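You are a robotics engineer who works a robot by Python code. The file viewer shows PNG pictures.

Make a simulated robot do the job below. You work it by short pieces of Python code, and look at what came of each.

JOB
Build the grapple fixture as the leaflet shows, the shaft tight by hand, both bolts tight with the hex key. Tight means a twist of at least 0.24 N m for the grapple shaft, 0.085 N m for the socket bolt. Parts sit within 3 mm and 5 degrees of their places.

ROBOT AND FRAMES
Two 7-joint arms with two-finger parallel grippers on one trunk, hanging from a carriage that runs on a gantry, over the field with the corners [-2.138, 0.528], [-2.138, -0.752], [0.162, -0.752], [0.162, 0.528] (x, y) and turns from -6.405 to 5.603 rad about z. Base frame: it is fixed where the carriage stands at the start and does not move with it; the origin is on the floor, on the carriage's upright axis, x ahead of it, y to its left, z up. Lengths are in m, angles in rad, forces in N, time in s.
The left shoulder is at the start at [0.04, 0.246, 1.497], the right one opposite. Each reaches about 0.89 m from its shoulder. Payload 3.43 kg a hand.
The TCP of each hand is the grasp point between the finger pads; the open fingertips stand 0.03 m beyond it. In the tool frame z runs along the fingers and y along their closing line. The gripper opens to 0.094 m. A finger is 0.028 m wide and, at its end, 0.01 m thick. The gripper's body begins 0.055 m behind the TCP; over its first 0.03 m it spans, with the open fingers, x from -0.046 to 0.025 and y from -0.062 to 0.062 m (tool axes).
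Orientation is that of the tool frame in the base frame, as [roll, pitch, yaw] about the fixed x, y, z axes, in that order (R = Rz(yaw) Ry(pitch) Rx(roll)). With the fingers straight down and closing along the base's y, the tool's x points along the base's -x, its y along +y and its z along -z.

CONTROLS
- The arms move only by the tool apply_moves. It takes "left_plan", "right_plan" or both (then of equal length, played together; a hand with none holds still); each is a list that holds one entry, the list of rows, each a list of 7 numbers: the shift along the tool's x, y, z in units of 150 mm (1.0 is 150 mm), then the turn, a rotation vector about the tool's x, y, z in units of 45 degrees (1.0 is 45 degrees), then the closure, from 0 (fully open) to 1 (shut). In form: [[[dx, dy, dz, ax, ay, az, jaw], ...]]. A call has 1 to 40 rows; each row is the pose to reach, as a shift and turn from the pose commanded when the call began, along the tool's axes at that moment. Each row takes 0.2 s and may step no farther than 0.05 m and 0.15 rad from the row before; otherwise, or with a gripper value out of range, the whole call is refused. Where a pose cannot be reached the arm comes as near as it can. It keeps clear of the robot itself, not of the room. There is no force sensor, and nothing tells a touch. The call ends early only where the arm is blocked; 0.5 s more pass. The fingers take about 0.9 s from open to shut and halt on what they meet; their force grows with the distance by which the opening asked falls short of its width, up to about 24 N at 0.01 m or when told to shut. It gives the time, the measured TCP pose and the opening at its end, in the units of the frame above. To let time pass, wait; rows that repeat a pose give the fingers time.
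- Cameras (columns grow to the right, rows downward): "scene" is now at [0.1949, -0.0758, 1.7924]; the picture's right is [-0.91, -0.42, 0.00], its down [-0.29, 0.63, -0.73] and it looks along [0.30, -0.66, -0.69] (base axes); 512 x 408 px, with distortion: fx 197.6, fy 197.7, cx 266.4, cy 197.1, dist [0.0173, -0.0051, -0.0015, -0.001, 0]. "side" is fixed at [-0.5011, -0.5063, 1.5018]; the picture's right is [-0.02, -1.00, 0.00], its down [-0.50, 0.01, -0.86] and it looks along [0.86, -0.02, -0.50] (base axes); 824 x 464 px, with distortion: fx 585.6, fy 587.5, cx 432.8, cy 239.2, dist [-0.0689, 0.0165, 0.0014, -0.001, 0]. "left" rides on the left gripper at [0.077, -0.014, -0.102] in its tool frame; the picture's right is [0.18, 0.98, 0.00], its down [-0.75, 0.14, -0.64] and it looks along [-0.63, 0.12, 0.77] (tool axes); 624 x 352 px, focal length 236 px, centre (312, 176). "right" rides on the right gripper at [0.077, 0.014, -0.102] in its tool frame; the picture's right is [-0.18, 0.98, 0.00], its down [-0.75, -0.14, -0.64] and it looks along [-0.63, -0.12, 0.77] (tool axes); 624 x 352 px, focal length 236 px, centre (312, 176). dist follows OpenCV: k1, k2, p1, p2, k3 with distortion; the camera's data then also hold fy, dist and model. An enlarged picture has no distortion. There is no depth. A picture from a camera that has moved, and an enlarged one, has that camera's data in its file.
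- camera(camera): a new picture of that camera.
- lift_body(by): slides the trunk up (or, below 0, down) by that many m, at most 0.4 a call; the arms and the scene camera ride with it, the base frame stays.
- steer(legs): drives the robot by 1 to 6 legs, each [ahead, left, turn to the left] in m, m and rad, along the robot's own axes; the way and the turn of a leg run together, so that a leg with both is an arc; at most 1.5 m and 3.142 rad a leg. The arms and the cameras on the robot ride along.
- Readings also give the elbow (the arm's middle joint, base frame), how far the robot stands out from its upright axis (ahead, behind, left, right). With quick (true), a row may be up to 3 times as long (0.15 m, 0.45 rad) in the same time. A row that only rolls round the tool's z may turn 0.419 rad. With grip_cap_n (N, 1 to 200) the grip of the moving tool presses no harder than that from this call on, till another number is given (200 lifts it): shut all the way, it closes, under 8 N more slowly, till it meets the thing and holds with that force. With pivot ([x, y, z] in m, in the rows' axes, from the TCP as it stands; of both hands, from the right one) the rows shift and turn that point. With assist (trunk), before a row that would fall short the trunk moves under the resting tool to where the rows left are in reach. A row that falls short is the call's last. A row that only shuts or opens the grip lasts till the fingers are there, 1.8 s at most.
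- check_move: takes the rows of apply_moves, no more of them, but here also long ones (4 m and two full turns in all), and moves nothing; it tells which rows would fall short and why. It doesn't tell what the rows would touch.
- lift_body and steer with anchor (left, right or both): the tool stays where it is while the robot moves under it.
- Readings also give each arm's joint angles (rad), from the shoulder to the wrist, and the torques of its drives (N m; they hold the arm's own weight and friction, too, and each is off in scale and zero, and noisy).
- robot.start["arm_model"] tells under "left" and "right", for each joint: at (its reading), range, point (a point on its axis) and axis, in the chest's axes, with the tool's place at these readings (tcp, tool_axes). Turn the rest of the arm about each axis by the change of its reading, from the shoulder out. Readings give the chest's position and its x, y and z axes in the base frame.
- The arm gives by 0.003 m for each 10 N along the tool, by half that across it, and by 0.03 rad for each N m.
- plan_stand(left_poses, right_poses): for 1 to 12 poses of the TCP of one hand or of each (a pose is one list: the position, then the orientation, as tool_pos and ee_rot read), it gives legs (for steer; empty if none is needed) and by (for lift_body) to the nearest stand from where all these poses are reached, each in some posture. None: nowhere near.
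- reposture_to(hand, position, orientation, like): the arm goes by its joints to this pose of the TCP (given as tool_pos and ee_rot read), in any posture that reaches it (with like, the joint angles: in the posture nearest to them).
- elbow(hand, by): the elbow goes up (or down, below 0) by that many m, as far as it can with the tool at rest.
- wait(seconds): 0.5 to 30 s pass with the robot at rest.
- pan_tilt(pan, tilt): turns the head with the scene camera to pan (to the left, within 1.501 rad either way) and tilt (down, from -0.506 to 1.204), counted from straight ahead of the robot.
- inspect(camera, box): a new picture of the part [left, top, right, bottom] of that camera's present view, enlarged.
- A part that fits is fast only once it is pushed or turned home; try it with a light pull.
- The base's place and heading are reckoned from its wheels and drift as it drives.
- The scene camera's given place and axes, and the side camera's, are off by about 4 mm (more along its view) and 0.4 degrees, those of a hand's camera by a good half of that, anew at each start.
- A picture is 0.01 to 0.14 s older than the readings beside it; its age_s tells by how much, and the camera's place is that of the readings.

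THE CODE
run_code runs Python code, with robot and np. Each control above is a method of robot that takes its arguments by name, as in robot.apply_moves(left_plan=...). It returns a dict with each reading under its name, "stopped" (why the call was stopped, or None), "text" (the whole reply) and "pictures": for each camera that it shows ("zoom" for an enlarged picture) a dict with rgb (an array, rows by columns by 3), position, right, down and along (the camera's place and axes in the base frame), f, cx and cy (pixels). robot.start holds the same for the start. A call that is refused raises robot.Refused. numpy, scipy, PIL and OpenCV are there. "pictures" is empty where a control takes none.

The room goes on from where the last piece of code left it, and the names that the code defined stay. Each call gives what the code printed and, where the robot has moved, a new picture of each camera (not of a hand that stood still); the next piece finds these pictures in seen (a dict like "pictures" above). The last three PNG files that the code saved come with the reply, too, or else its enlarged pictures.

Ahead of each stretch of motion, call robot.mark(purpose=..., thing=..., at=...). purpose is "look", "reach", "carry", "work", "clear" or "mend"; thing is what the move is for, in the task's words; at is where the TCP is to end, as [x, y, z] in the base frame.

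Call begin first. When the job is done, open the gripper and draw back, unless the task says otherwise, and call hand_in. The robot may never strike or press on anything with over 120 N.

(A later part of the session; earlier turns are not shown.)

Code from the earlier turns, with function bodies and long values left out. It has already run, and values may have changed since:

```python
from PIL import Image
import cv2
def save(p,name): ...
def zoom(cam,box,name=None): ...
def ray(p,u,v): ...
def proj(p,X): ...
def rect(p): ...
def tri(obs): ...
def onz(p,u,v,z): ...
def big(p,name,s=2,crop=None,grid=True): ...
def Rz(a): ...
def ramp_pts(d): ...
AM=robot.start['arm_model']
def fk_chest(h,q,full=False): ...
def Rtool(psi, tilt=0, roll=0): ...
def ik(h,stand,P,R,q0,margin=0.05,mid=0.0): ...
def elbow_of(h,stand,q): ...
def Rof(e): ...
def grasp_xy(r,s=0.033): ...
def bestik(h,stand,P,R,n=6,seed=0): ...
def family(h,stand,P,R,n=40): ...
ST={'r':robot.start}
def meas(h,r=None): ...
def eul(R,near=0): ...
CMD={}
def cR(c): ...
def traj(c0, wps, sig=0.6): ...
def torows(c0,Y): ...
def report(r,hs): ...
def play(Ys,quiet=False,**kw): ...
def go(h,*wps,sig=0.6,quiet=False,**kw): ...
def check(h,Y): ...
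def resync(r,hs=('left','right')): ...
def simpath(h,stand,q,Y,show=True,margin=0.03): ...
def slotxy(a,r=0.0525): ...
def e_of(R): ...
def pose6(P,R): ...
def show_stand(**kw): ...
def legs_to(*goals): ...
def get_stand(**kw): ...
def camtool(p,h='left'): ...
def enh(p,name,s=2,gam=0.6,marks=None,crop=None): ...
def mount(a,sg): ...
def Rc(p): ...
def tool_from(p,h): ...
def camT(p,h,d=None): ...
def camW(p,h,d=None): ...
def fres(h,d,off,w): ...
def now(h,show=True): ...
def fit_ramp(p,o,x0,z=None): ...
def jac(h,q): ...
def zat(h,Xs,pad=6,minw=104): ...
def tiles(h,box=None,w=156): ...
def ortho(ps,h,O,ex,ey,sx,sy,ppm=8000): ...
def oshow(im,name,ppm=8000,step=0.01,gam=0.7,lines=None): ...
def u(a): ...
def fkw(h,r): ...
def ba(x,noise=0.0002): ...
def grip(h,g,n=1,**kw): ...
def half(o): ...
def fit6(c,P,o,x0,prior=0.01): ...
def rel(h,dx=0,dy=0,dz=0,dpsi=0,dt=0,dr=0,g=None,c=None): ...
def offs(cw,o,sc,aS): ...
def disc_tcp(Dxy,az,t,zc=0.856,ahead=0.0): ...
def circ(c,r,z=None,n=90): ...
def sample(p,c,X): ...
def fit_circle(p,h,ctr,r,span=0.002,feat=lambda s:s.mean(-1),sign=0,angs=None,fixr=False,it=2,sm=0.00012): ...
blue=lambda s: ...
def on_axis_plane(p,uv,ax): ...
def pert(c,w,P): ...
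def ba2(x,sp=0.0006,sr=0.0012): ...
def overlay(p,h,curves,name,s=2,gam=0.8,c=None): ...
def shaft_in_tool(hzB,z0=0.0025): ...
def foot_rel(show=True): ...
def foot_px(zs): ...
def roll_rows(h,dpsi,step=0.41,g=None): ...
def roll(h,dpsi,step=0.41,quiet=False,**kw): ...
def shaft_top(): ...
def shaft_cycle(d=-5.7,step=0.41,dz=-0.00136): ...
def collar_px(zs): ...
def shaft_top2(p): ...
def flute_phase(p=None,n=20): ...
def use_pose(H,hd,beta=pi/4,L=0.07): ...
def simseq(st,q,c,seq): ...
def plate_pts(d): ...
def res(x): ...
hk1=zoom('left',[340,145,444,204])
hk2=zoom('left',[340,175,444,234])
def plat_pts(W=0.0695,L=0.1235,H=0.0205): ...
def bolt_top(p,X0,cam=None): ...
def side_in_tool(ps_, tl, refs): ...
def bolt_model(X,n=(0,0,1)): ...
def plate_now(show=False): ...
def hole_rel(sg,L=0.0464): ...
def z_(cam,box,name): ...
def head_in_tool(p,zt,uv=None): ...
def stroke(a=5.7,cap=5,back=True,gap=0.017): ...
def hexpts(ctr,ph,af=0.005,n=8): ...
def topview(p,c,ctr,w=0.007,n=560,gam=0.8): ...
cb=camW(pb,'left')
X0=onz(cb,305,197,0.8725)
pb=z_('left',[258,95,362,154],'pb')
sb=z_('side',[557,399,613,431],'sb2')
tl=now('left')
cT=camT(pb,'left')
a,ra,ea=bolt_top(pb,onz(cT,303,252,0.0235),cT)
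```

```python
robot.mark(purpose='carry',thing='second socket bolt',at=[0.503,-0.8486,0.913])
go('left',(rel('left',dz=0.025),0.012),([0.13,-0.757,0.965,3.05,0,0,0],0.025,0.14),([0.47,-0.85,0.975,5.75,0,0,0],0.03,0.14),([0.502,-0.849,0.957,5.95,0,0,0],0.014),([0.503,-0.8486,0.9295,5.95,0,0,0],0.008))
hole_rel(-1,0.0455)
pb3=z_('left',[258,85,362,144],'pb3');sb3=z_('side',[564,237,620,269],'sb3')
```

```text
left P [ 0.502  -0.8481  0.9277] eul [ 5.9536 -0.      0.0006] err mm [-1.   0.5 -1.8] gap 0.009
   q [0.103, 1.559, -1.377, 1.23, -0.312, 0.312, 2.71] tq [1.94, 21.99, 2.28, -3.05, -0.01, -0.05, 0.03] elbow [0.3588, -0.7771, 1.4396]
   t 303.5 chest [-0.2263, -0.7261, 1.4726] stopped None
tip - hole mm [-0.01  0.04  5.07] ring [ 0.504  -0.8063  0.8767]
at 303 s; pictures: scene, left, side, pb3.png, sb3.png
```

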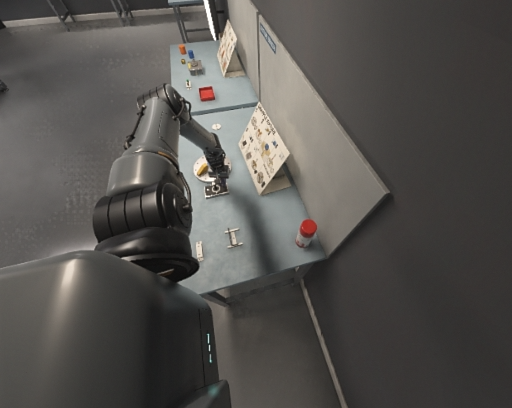

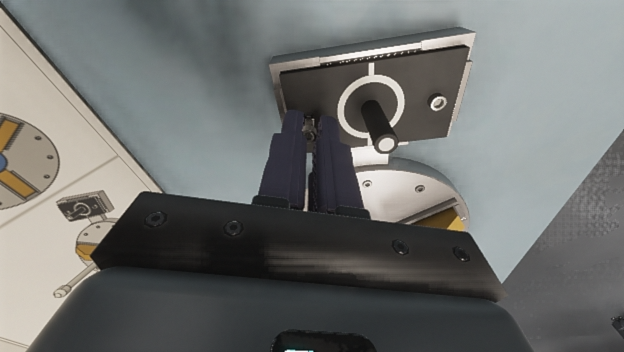

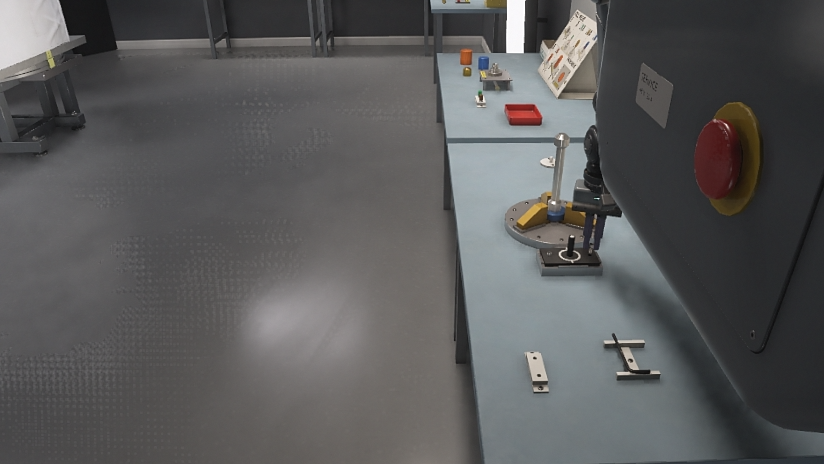

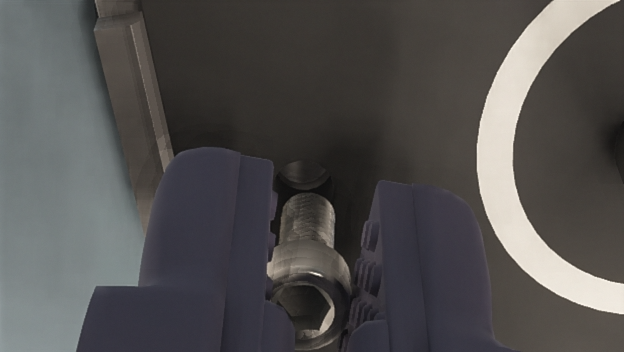

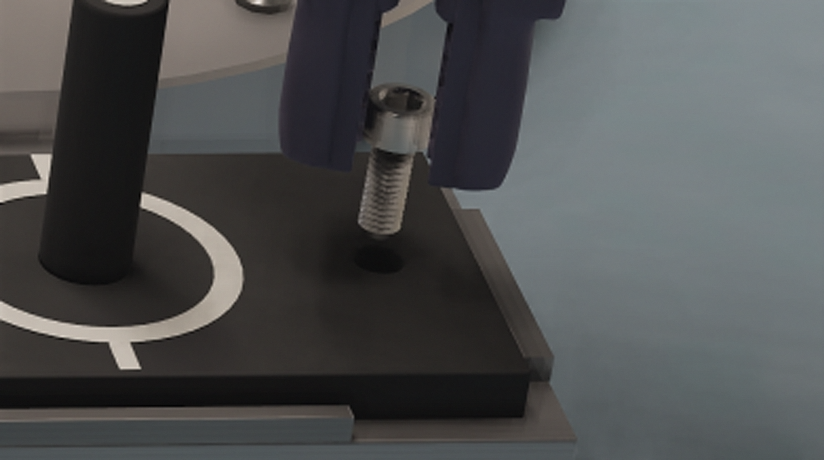

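```python
cT=camT(pb3,'left');a,ra,ea=bolt_top(pb3,np.array([0.0005,0.0001,0.0235]),cT);print(a,ra,ea)
P,R=tool_from(pb3,'left');ctr=plate_now();zp=(R.T@(ctr-P))[2];print('plate in tool z (at ring)',zp)
hc=onz(cT,305,187,P[2]-ctr[2]);print('hole in tool',hc)
overlay(pb3,'x',bolt_model([0.0005,0.0001,0.0235])+[circ(hc,0.0033,n=24),circ([0.0005,0.0001,hc[2]],0.003,n=12)],'ov.png',c=cT,gam=0.6)
```

```text
[0.0006 0.     0.0235] 0.0031818896715108025 6.175803793794627e-05
plate in tool z (at ring) 0.05056482342691049
hole in tool [ 0.0012 -0.0001  0.0506]
at 303 s; pictures: ov.png
```

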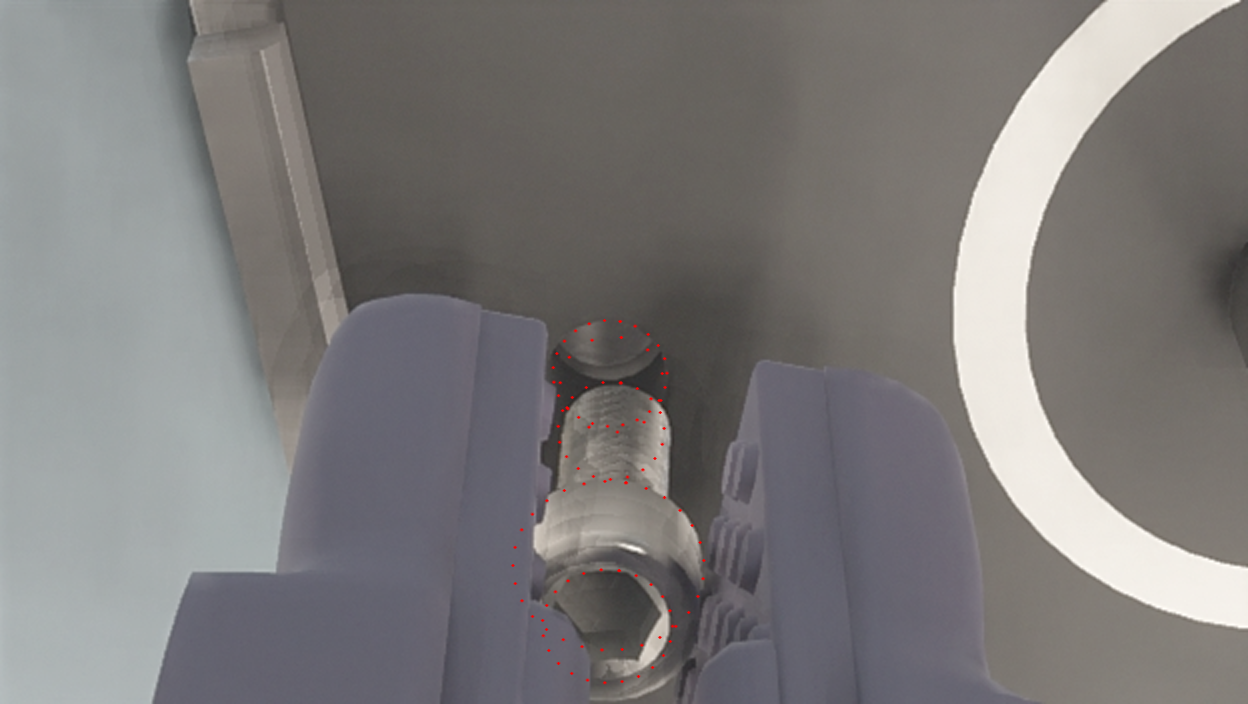

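```python
go('left',([0.5022,-0.8484,0.9242,5.95,0,0,0],0.002))
hole_rel(-1,0.0455)
pb4=z_('left',[258,85,362,144],'pb4');sb4=z_('side',[564,237,620,269],'sb4')
```

```text
left P [ 0.5015 -0.8504  0.9245] eul [ 5.9516 -0.      0.0006] err mm [-0.7 -2.   0.3] gap 0.009
   q [0.101, 1.55, -1.375, 1.227, -0.312, 0.309, 2.71] tq [1.78, 22.42, 2.65, -3.33, 0.06, 0.04, 0.09] elbow [0.3586, -0.7762, 1.4371]
   t 304.6 chest [-0.2263, -0.7261, 1.4726] stopped None
tip - hole mm [-1.55 -0.51  1.2 ] ring [ 0.5041 -0.8044  0.8782]
at 305 s; pictures: scene, left, side, pb4.png, sb4.png
```

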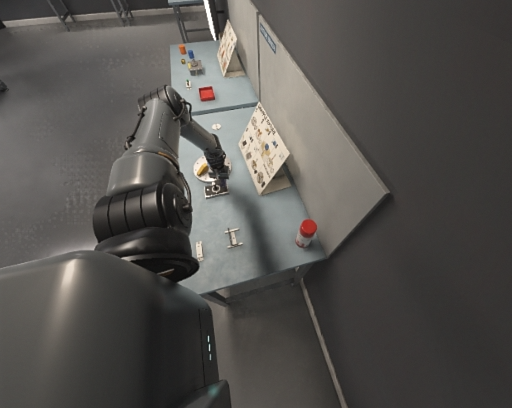

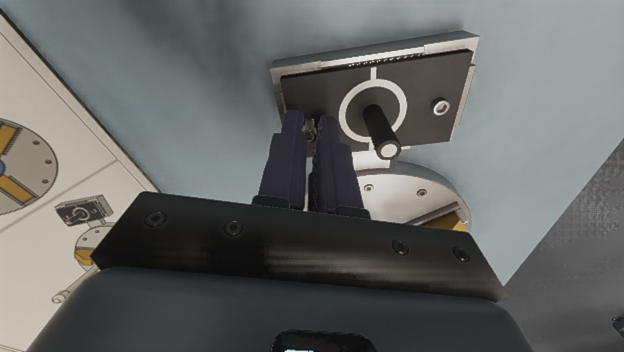

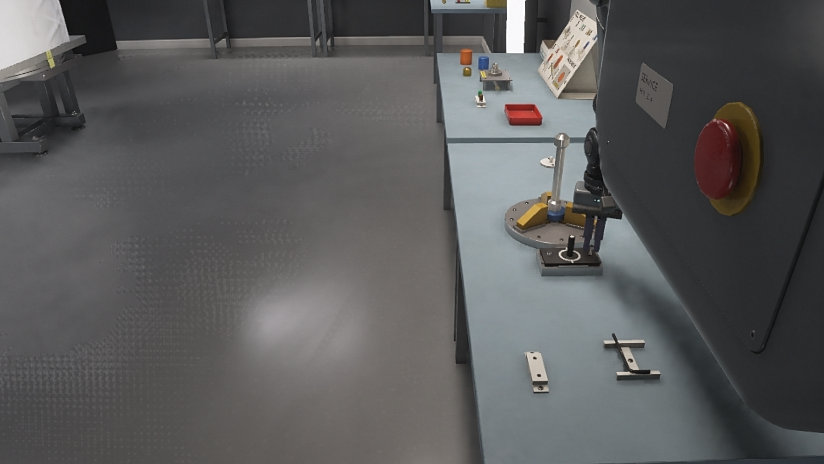

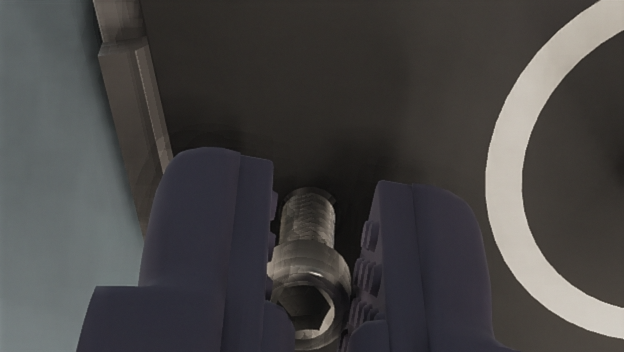

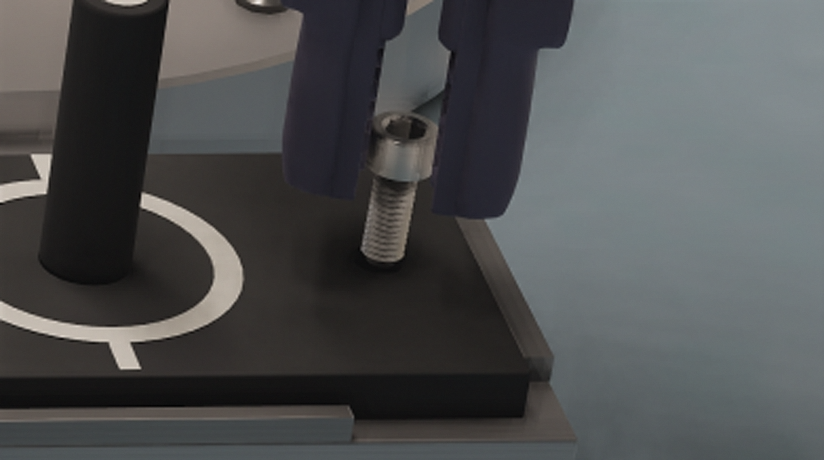

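```python
go('left',([0.5026,-0.8478,0.9232,5.95,0,0,0],0.001),([0.5026,-0.8478,0.919,5.95,0,0,0],0.0015))
hole_rel(-1,0.0455)
pb5=z_('left',[258,85,362,144],'pb5');sb5=z_('side',[564,237,620,269],'sb5')
```

```text
left P [ 0.5034 -0.8471  0.9192] eul [ 5.9516 -0.      0.0006] err mm [0.8 0.7 0.2] gap 0.009
   q [0.099, 1.536, -1.377, 1.208, -0.309, 0.312, 2.707] tq [1.84, 22.15, 2.21, -3.96, -0.11, -0.06, 0.09] elbow [0.3574, -0.7758, 1.4293]
   t 305.9 chest [-0.2263, -0.7261, 1.4726] stopped None
tip - hole mm [-0.76  0.68 -3.37] ring [ 0.5039 -0.8054  0.8758]
at 306 s; pictures: scene, left, side, pb5.png, sb5.png
```

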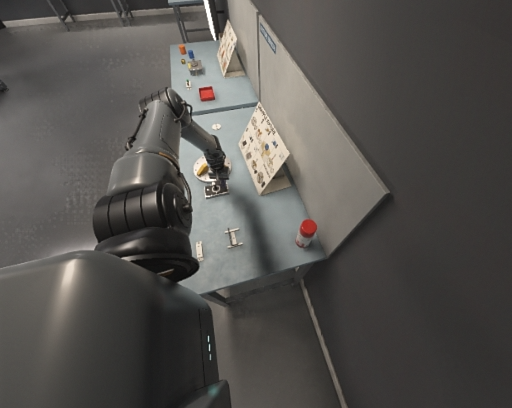

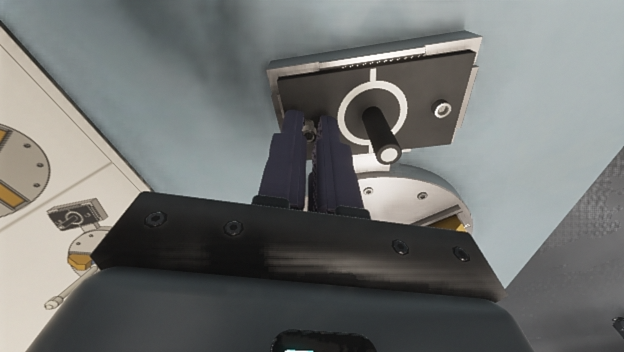

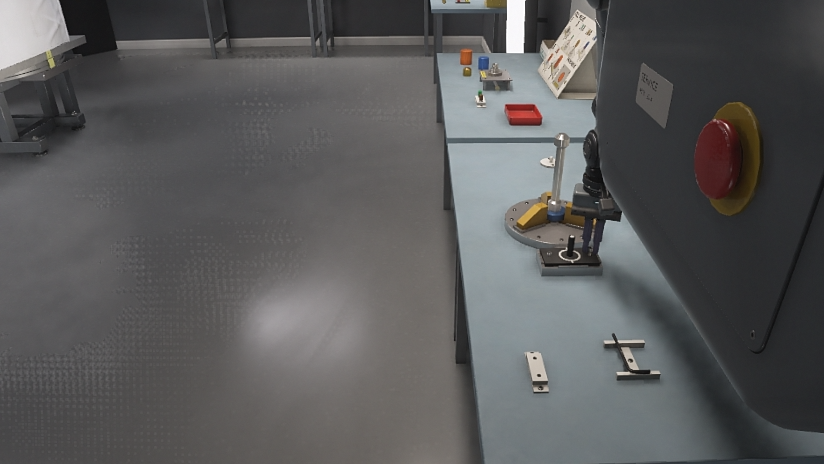

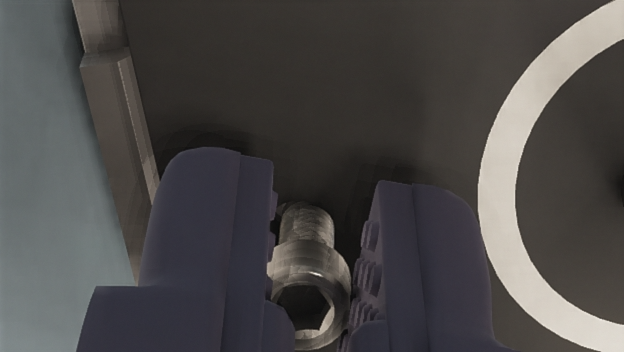

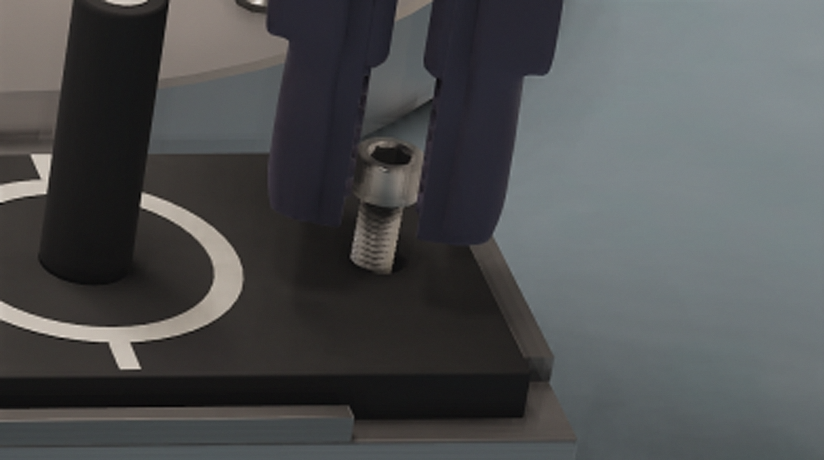

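```python
go('left',([0.5026,-0.8484,0.9175,5.95,0,0,0],0.001),([0.5026,-0.8484,0.9125,5.95,0,0,0],0.0015))
hole_rel(-1,0.0455)
pb6=z_('left',[258,85,362,144],'pb6');sb6=z_('side',[564,237,620,269],'sb6')
```

```text
left P [ 0.5027 -0.8482  0.9126] eul [5.9516 0.002  0.0006] err mm [0.1 0.2 0.1] gap 0.009
   q [0.099, 1.513, -1.375, 1.185, -0.311, 0.311, 2.702] tq [2.3, 20.21, 1.96, -3.45, -0.14, -0.13, 0.0] elbow [0.3566, -0.7761, 1.4256]
   t 307.5 chest [-0.2261, -0.7262, 1.4727] stopped None
tip - hole mm [ -0.81  -0.19 -10.16] ring [ 0.5027 -0.8062  0.8771]
at 308 s; pictures: scene, left, side, pb6.png, sb6.png
```

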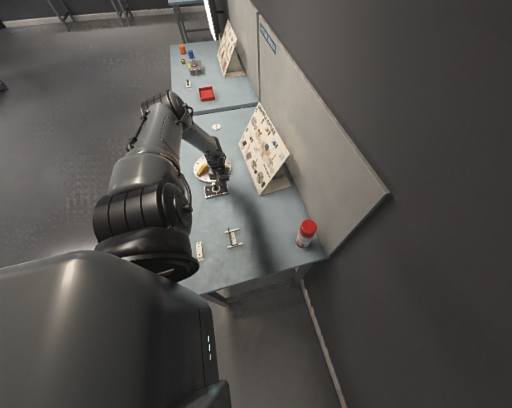

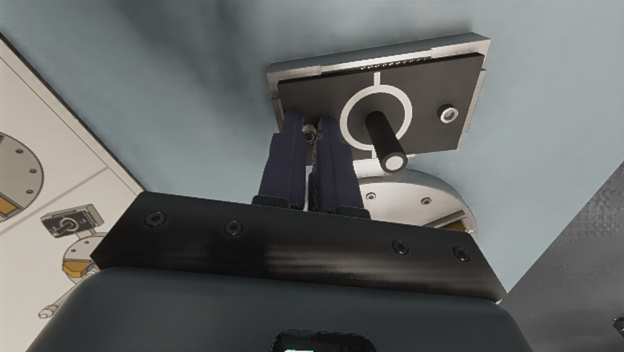

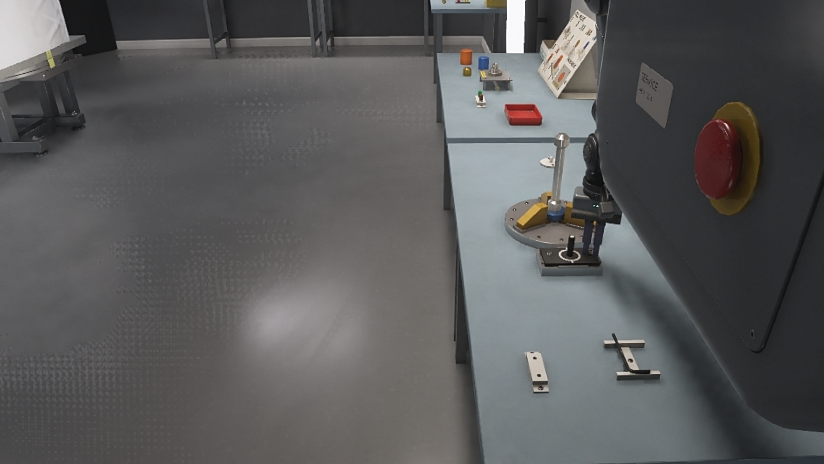

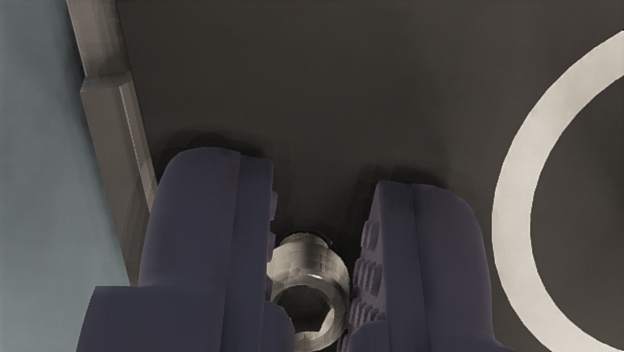

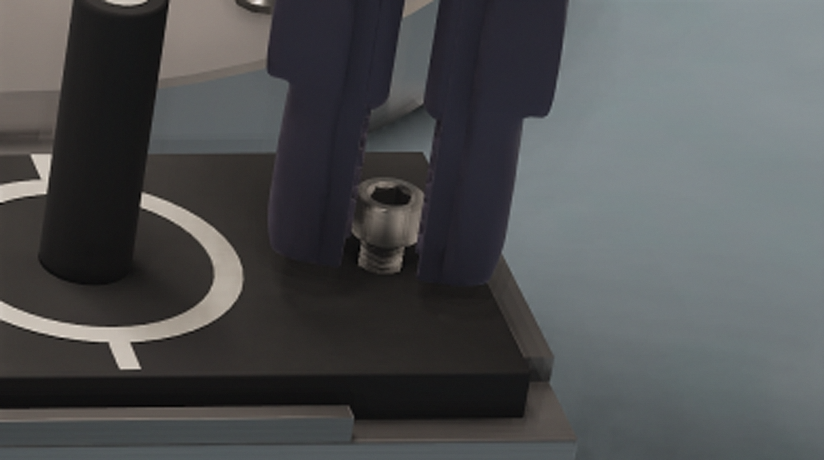

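```python
robot.mark(purpose='work',thing='second socket bolt',at=[0.5026,-0.8484,0.9103])
go('left',(rel('left',dz=-0.0012),0.001),quiet=True)
r=roll('left',-5.6,grip_cap_n=6)
grip('left',0.017,quiet=True)
pb7=z_('left',[258,85,362,144],'pb7');sb7=z_('side',[564,237,620,269],'sb7')
```

```text
left P [ 0.5016 -0.848   0.9112] eul [ 0.3436 -0.      0.0066] err mm [-1.   0.4 -0.1] gap 0.009
   q [0.241, 1.511, -1.529, 1.178, -0.304, 0.319, -2.897] tq [3.23, 21.9, 2.65, -4.18, 0.01, -0.43, 0.07] elbow [0.3596, -0.78, 1.4249]
   t 311.9 chest [-0.2265, -0.7261, 1.4726] stopped None
at 313 s; pictures: scene, left, side, pb7.png, sb7.png
```

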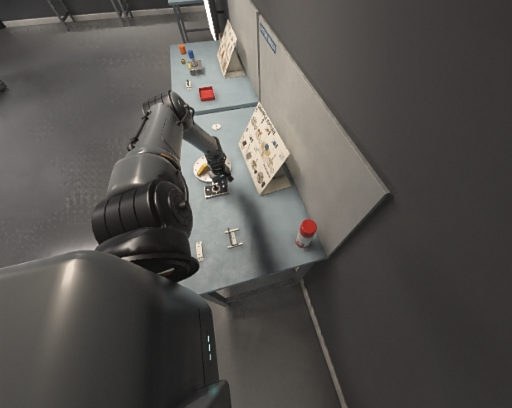

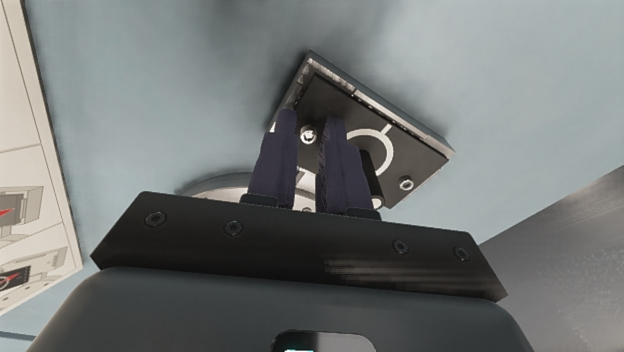

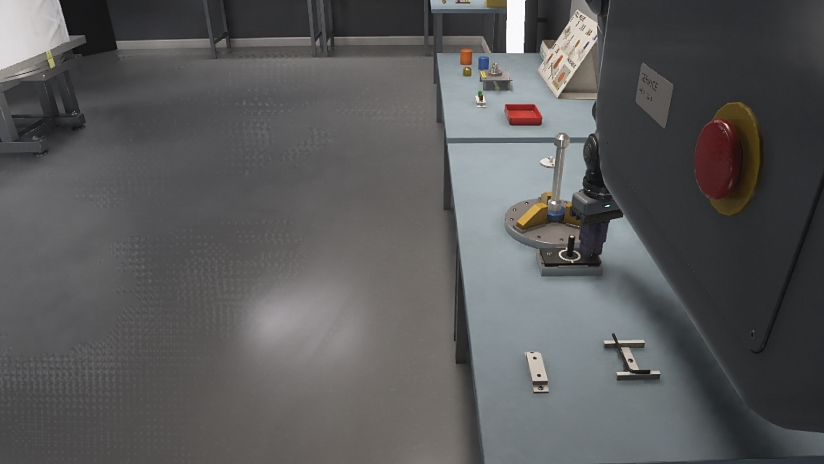

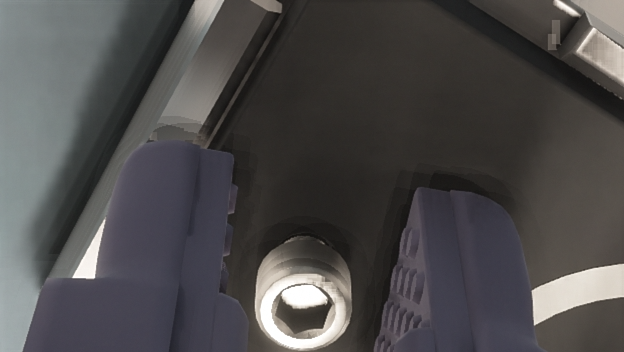

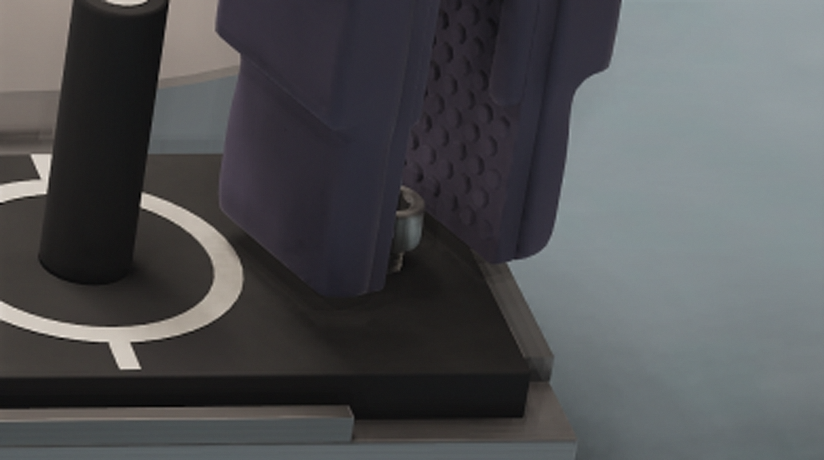

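```python
go('left',(rel('left',dz=-0.001),0.001),quiet=True)
r=roll('left',5.7)
s0=z_('side',[564,237,620,269],'s0')
stroke();s1=z_('side',[564,237,620,269],'s1')
stroke();s2=z_('side',[564,237,620,269],'s2');pF=z_('left',[258,85,362,144],'lF')
Image.fromarray(np.concatenate([s['rgb'][160:310,310:460] for s in (s0,s1,s2)],1)).resize((1350,450),Image.BICUBIC).save('cmp.png')
```

```text
left P [ 0.5017 -0.8473  0.91  ] eul [ 6.0576 -0.004   0.0016] err mm [-0.9  1.1 -0.3] gap 0.0168
   q [-0.141, 1.497, -1.101, 1.169, -0.346, 0.307, 2.77] tq [2.34, 20.67, 2.88, -3.67, -0.09, 0.11, -0.11] elbow [0.3587, -0.7744, 1.4201]
   t 316.9 chest [-0.2263, -0.7262, 1.4726] stopped None
gap 0.0091 0.0093 tq [1.11, 23.9, 1.71, -2.31, -0.41, -0.06, -0.04] q [0.08, 1.504, -1.354, 1.176, -0.311, 0.312, -2.906]
   back q [-0.305, 1.494, -0.916, 1.175, -0.367, 0.3, 2.749] t 325.7
gap 0.0091 0.0092 tq [1.6, 22.32, 1.87, -2.52, -0.87, 0.58, 0.02] q [-0.014, 1.504, -1.25, 1.176, -0.321, 0.309, -2.92]
   back q [-0.276, 1.496, -0.942, 1.175, -0.374, 0.298, 2.751] t 334.7
at 335 s; pictures: scene, left, side, s2.png, lF.png, cmp.png
```

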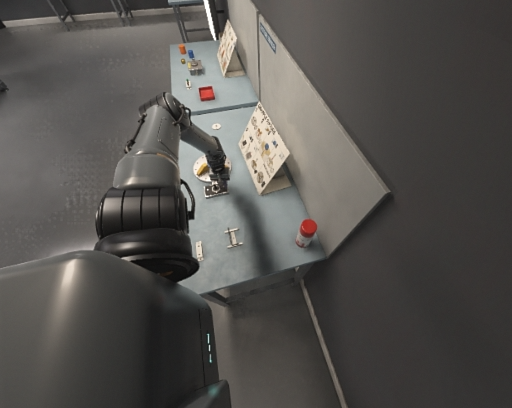

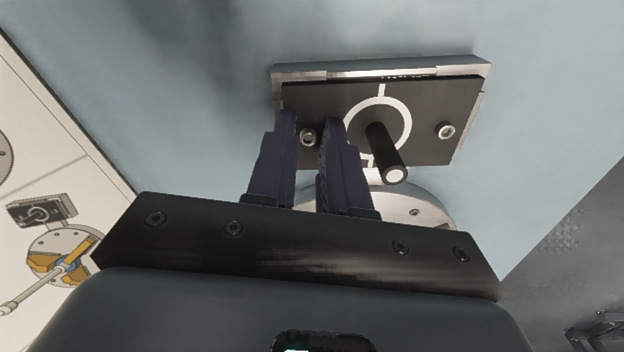

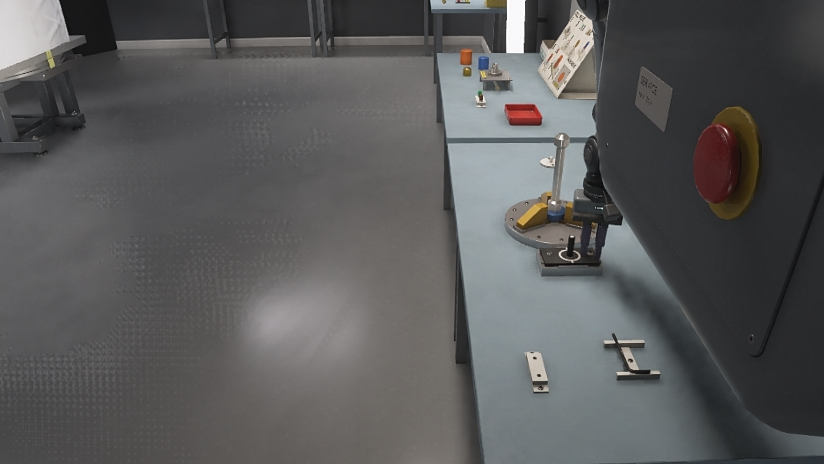

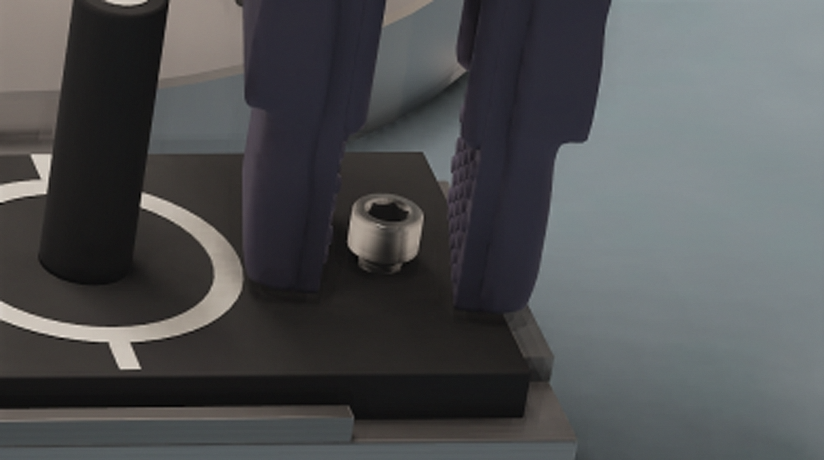

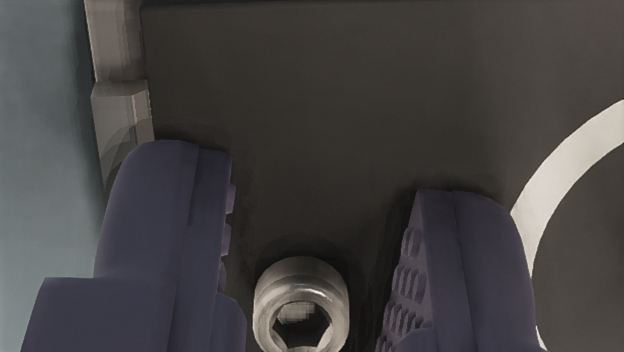

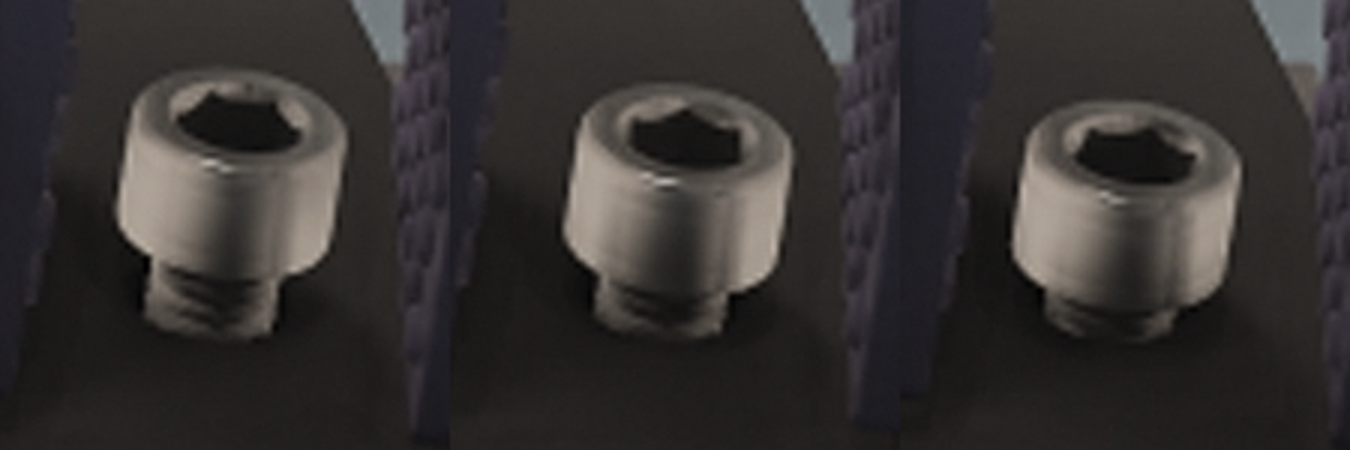

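```python
report(ST['r'],['left'])
stroke();s3=z_('side',[564,237,620,269],'s3')
stroke();s4=z_('side',[564,237,620,269],'s4');pF=z_('left',[258,85,362,144],'lF')
Image.fromarray(np.concatenate([s['rgb'][160:310,310:460] for s in (s2,s3,s4)],1)).resize((1350,450),Image.BICUBIC).save('cmp.png')
```

```text
left P [ 0.5014 -0.8486  0.9092] eul [ 6.0546 -0.      0.0056] err mm [-1.2 -0.2 -1.1] gap 0.017
   q [-0.276, 1.496, -0.942, 1.175, -0.374, 0.298, 2.751] tq [2.21, 20.74, 2.66, -3.5, -0.01, 0.13, -0.03] elbow [0.3553, -0.7713, 1.4157]
   t 334.7 chest [-0.2262, -0.7265, 1.4714] stopped None
gap 0.0092 0.0089 tq [2.52, 23.49, 3.38, -3.97, -0.11, 0.18, 0.07] q [-0.017, 1.508, -1.239, 1.18, -0.332, 0.305, -2.915]
   back q [-0.363, 1.492, -0.846, 1.173, -0.38, 0.298, 2.742] t 344.9
gap 0.0092 0.0093 tq [3.38, 19.85, 2.34, -2.48, -0.2, 0.56, 0.07] q [-0.063, 1.506, -1.192, 1.183, -0.335, 0.298, -2.922]
   back q [-0.435, 1.484, -0.754, 1.168, -0.401, 0.295, 2.723] t 353.4
at 353 s; pictures: scene, side, s4.png, lF.png, cmp.png
```

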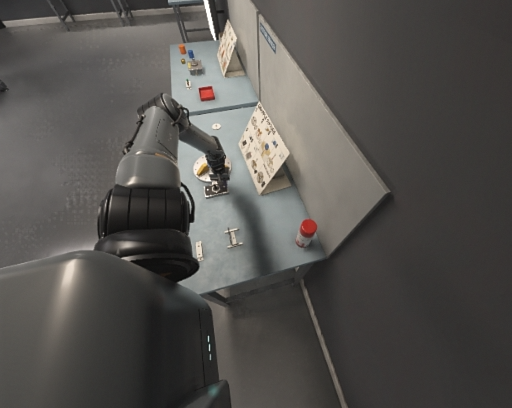

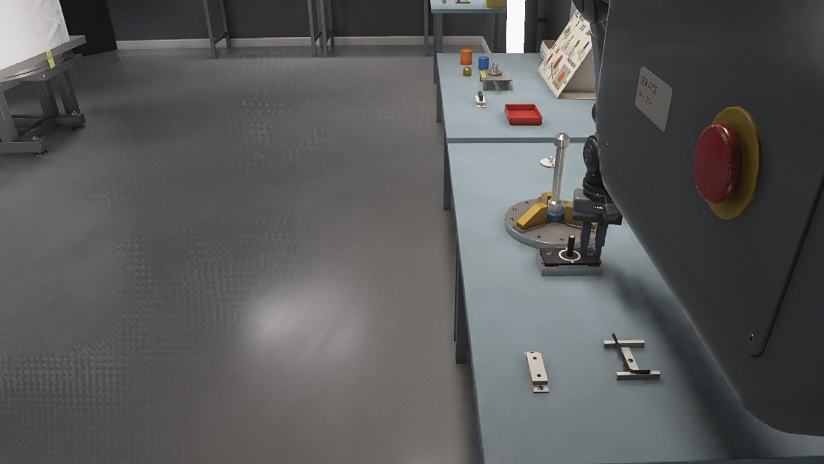

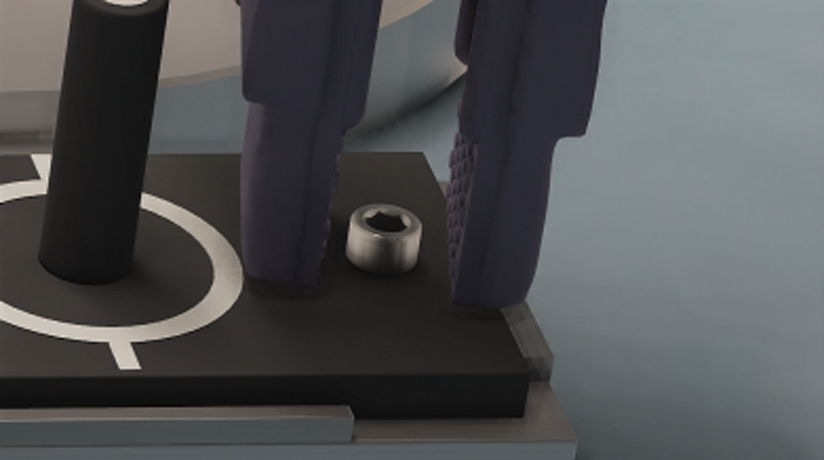

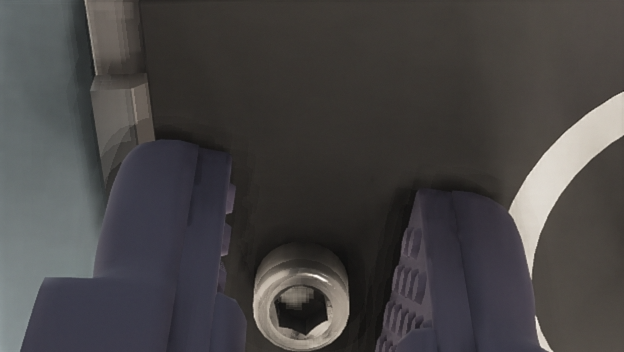

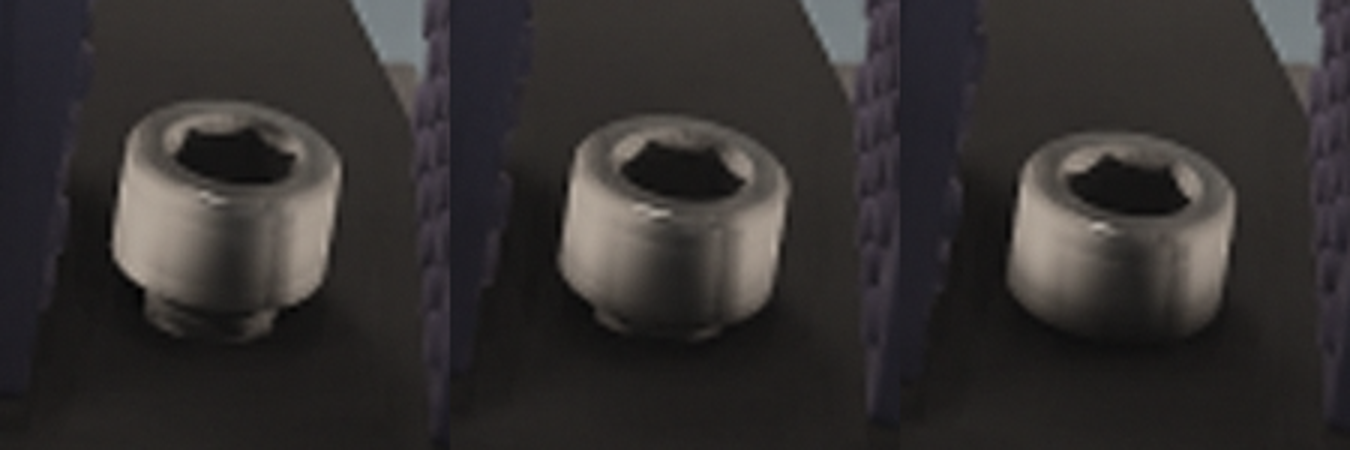

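```python
grip('left',0.0,grip_cap_n=3,quiet=True);print(ST['r']['left_finger_gap'])
ims=[z_('left',[284,114,332,148],'lI')];PS=[CMD['left'][3]]
for a in (3.3,1.1,1.1):
    r=roll('left',-a,quiet=True);print(r['left_finger_gap'],r['left_joint torques'],r['left_joint angles'])
    ims.append(z_('left',[284,114,332,148],'lI'));PS.append(CMD['left'][3])
def tv(p,zt=0.0265,w=0.007,n=340,gam=0.6):
    cT=camT(p,'left');return topview(p,cT,np.array([0,0,zt]),w,n,gam)
Image.fromarray(np.concatenate([tv(p) for p in ims],1)).save('cmp.png')
```

```text
0.0089
0.0093 [3.16, 20.55, 2.74, -3.16, -0.04, 0.09, -0.02] [-0.227, 1.501, -1.004, 1.18, -0.36, 0.298, -0.543]
0.0092 [2.58, 20.53, 2.8, -3.23, -0.08, 0.11, 0.08] [-0.166, 1.503, -1.072, 1.176, -0.356, 0.302, -1.642]
0.0099 [2.28, 21.36, 3.16, -4.05, -0.1, -0.02, 0.04] [-0.115, 1.51, -1.138, 1.183, -0.332, 0.304, -2.723]
at 360 s; pictures: scene, left, side, lI.png, cmp.png
```

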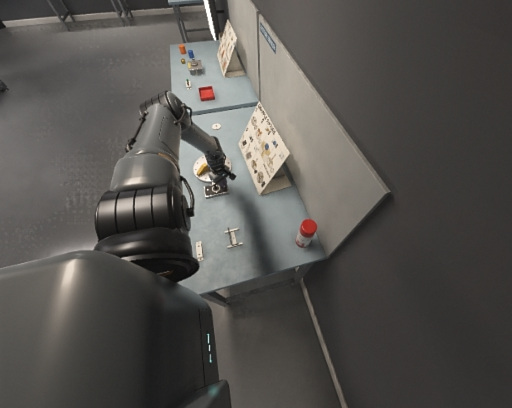

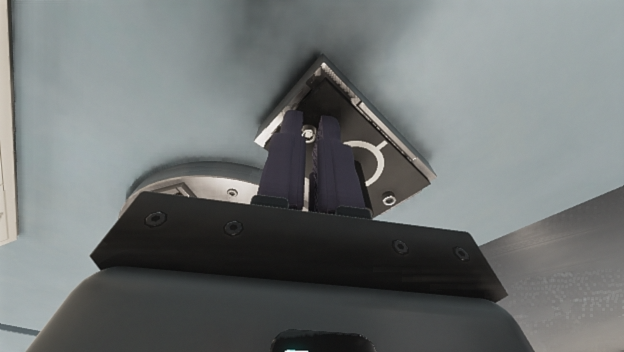

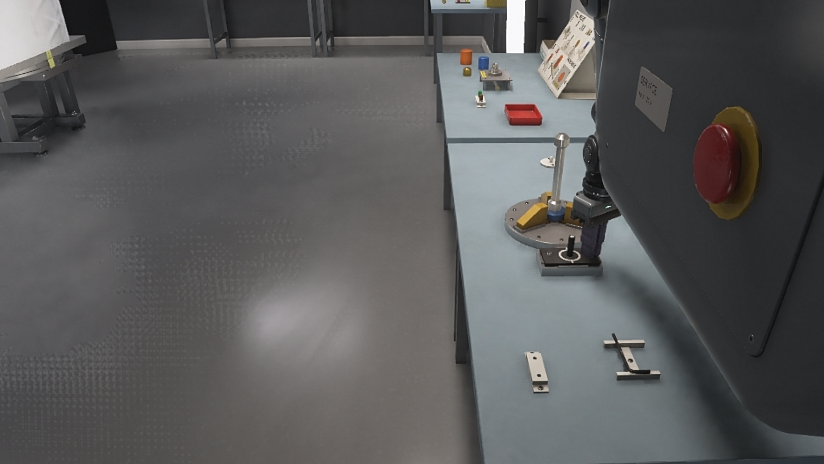

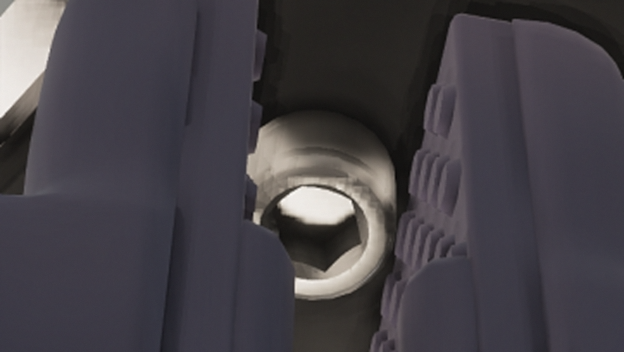

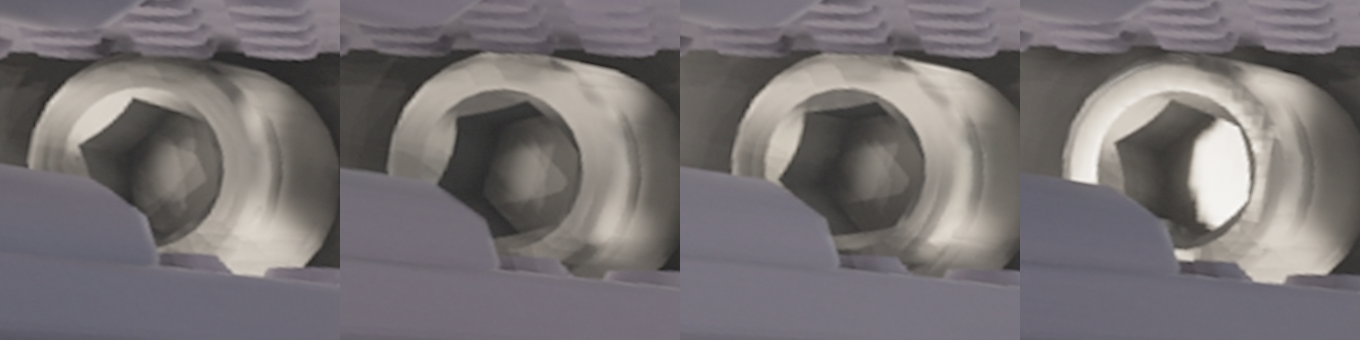

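```python
grip('left',0.022,quiet=True)
pL=zat('left',circ([0.503,-0.8486,0.8835],0.012));s5=z_('side',[564,237,620,269],'s5')
cL=camW(pL,'left');ctr=plate_now(True)
X0=np.r_[ctr[0]-0.0003,ctr[1]-0.0424,ctr[2]+0.006]
Image.fromarray(topview(pL,cL,X0)).save('top2.png');print(X0)
report(ST['r'],['left'])
```

```text
ring [ 0.5032 -0.805   0.8773] 0.022252660299777537 0.00012157198982686891
[ 0.5029 -0.8474  0.8833]
left P [ 0.5026 -0.8488  0.9096] eul [ 0.5506 -0.     -0.0016] err mm [ 0.  -0.4 -0.7] gap 0.0214
   q [-0.113, 1.508, -1.138, 1.183, -0.333, 0.304, -2.723] tq [1.65, 21.48, 2.22, -3.21, 0.04, 0.01, 0.05] elbow [0.3573, -0.7741, 1.4211]
   t 360.7 chest [-0.2262, -0.7265, 1.4714] stopped None
at 361 s; pictures: scene, left, side, s5.png, top2.png
```

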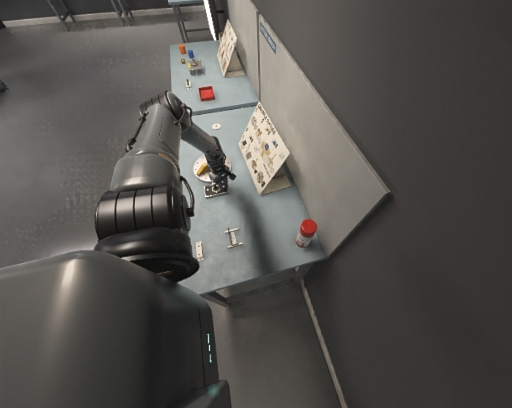

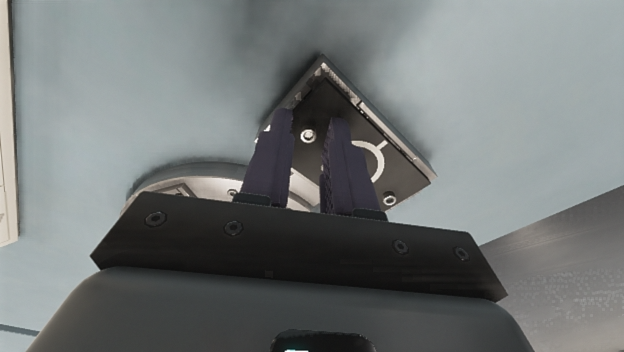

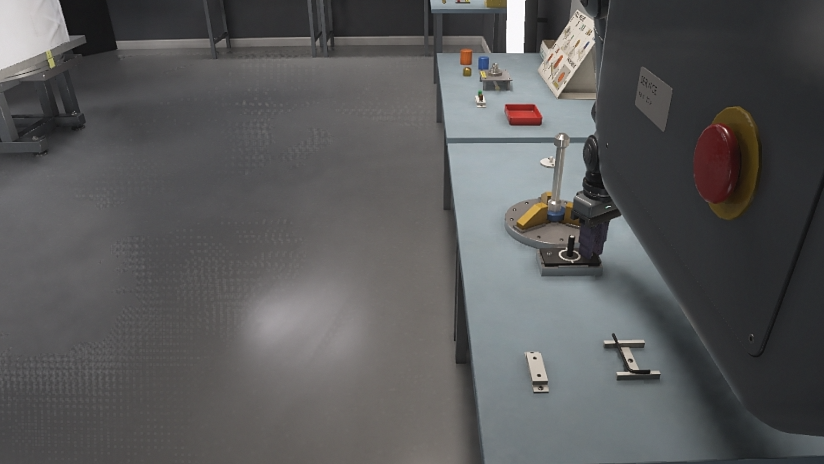

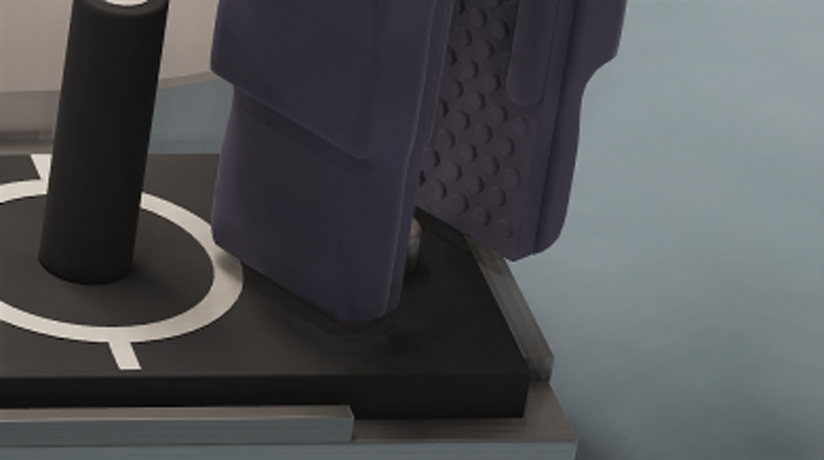

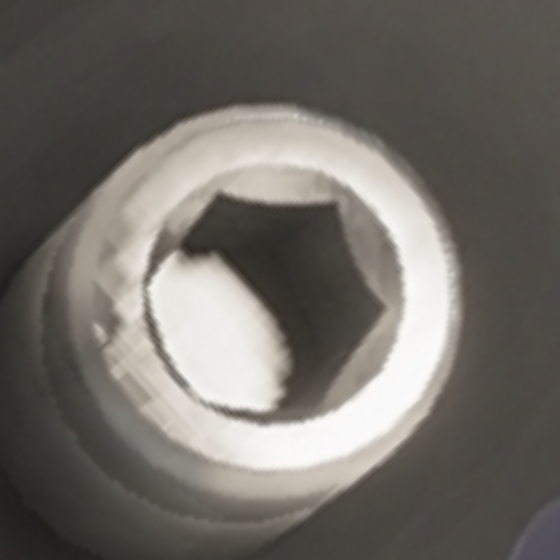

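```python
PH2=np.radians(55.5)
sk=z_('side',[585,325,685,390],'sk')
print(AM['left']['range'])
im=ortho([hk1,hk2],'left',[0.22,-0.84,0.8645],[1,0,0],[0,1,0],0.13,0.09,ppm=9000)
im=np.clip(255*(im/255.)**0.7,0,255).astype(np.uint8)
for x in np.arange(0.16,0.285,0.01):
    u_=int((x-0.22)*9000+im.shape[1]/2);cv2.line(im,(u_,0),(u_,12),(255,0,0),1);cv2.putText(im,'%.0f'%(x*1000),(u_-14,26),0,0.45,(255,0,0),1)
for y in np.arange(-0.88,-0.795,0.01):
    v_=int(-(y+0.84)*9000+im.shape[0]/2);cv2.line(im,(0,v_),(12,v_),(255,0,0),1);cv2.putText(im,'%.0f'%(y*1000),(14,v_+4),0,0.45,(255,0,0),1)
Image.fromarray(im).save('ko.png');print(hk1['position'],hk2['position'])
```

```text
[[-1.15192, 2.96706], [-0.40143, 2.56563], [-2.56563, 2.56563], [0.03491, 2.51327], [-1.46608, 1.46608], [-2.00713, 2.00713], [-3.00197, 3.00197]]
[ 0.4306 -0.8679  1.0608] [ 0.4306 -0.8679  1.0608]
at 361 s; pictures: sk.png, ko.png
```

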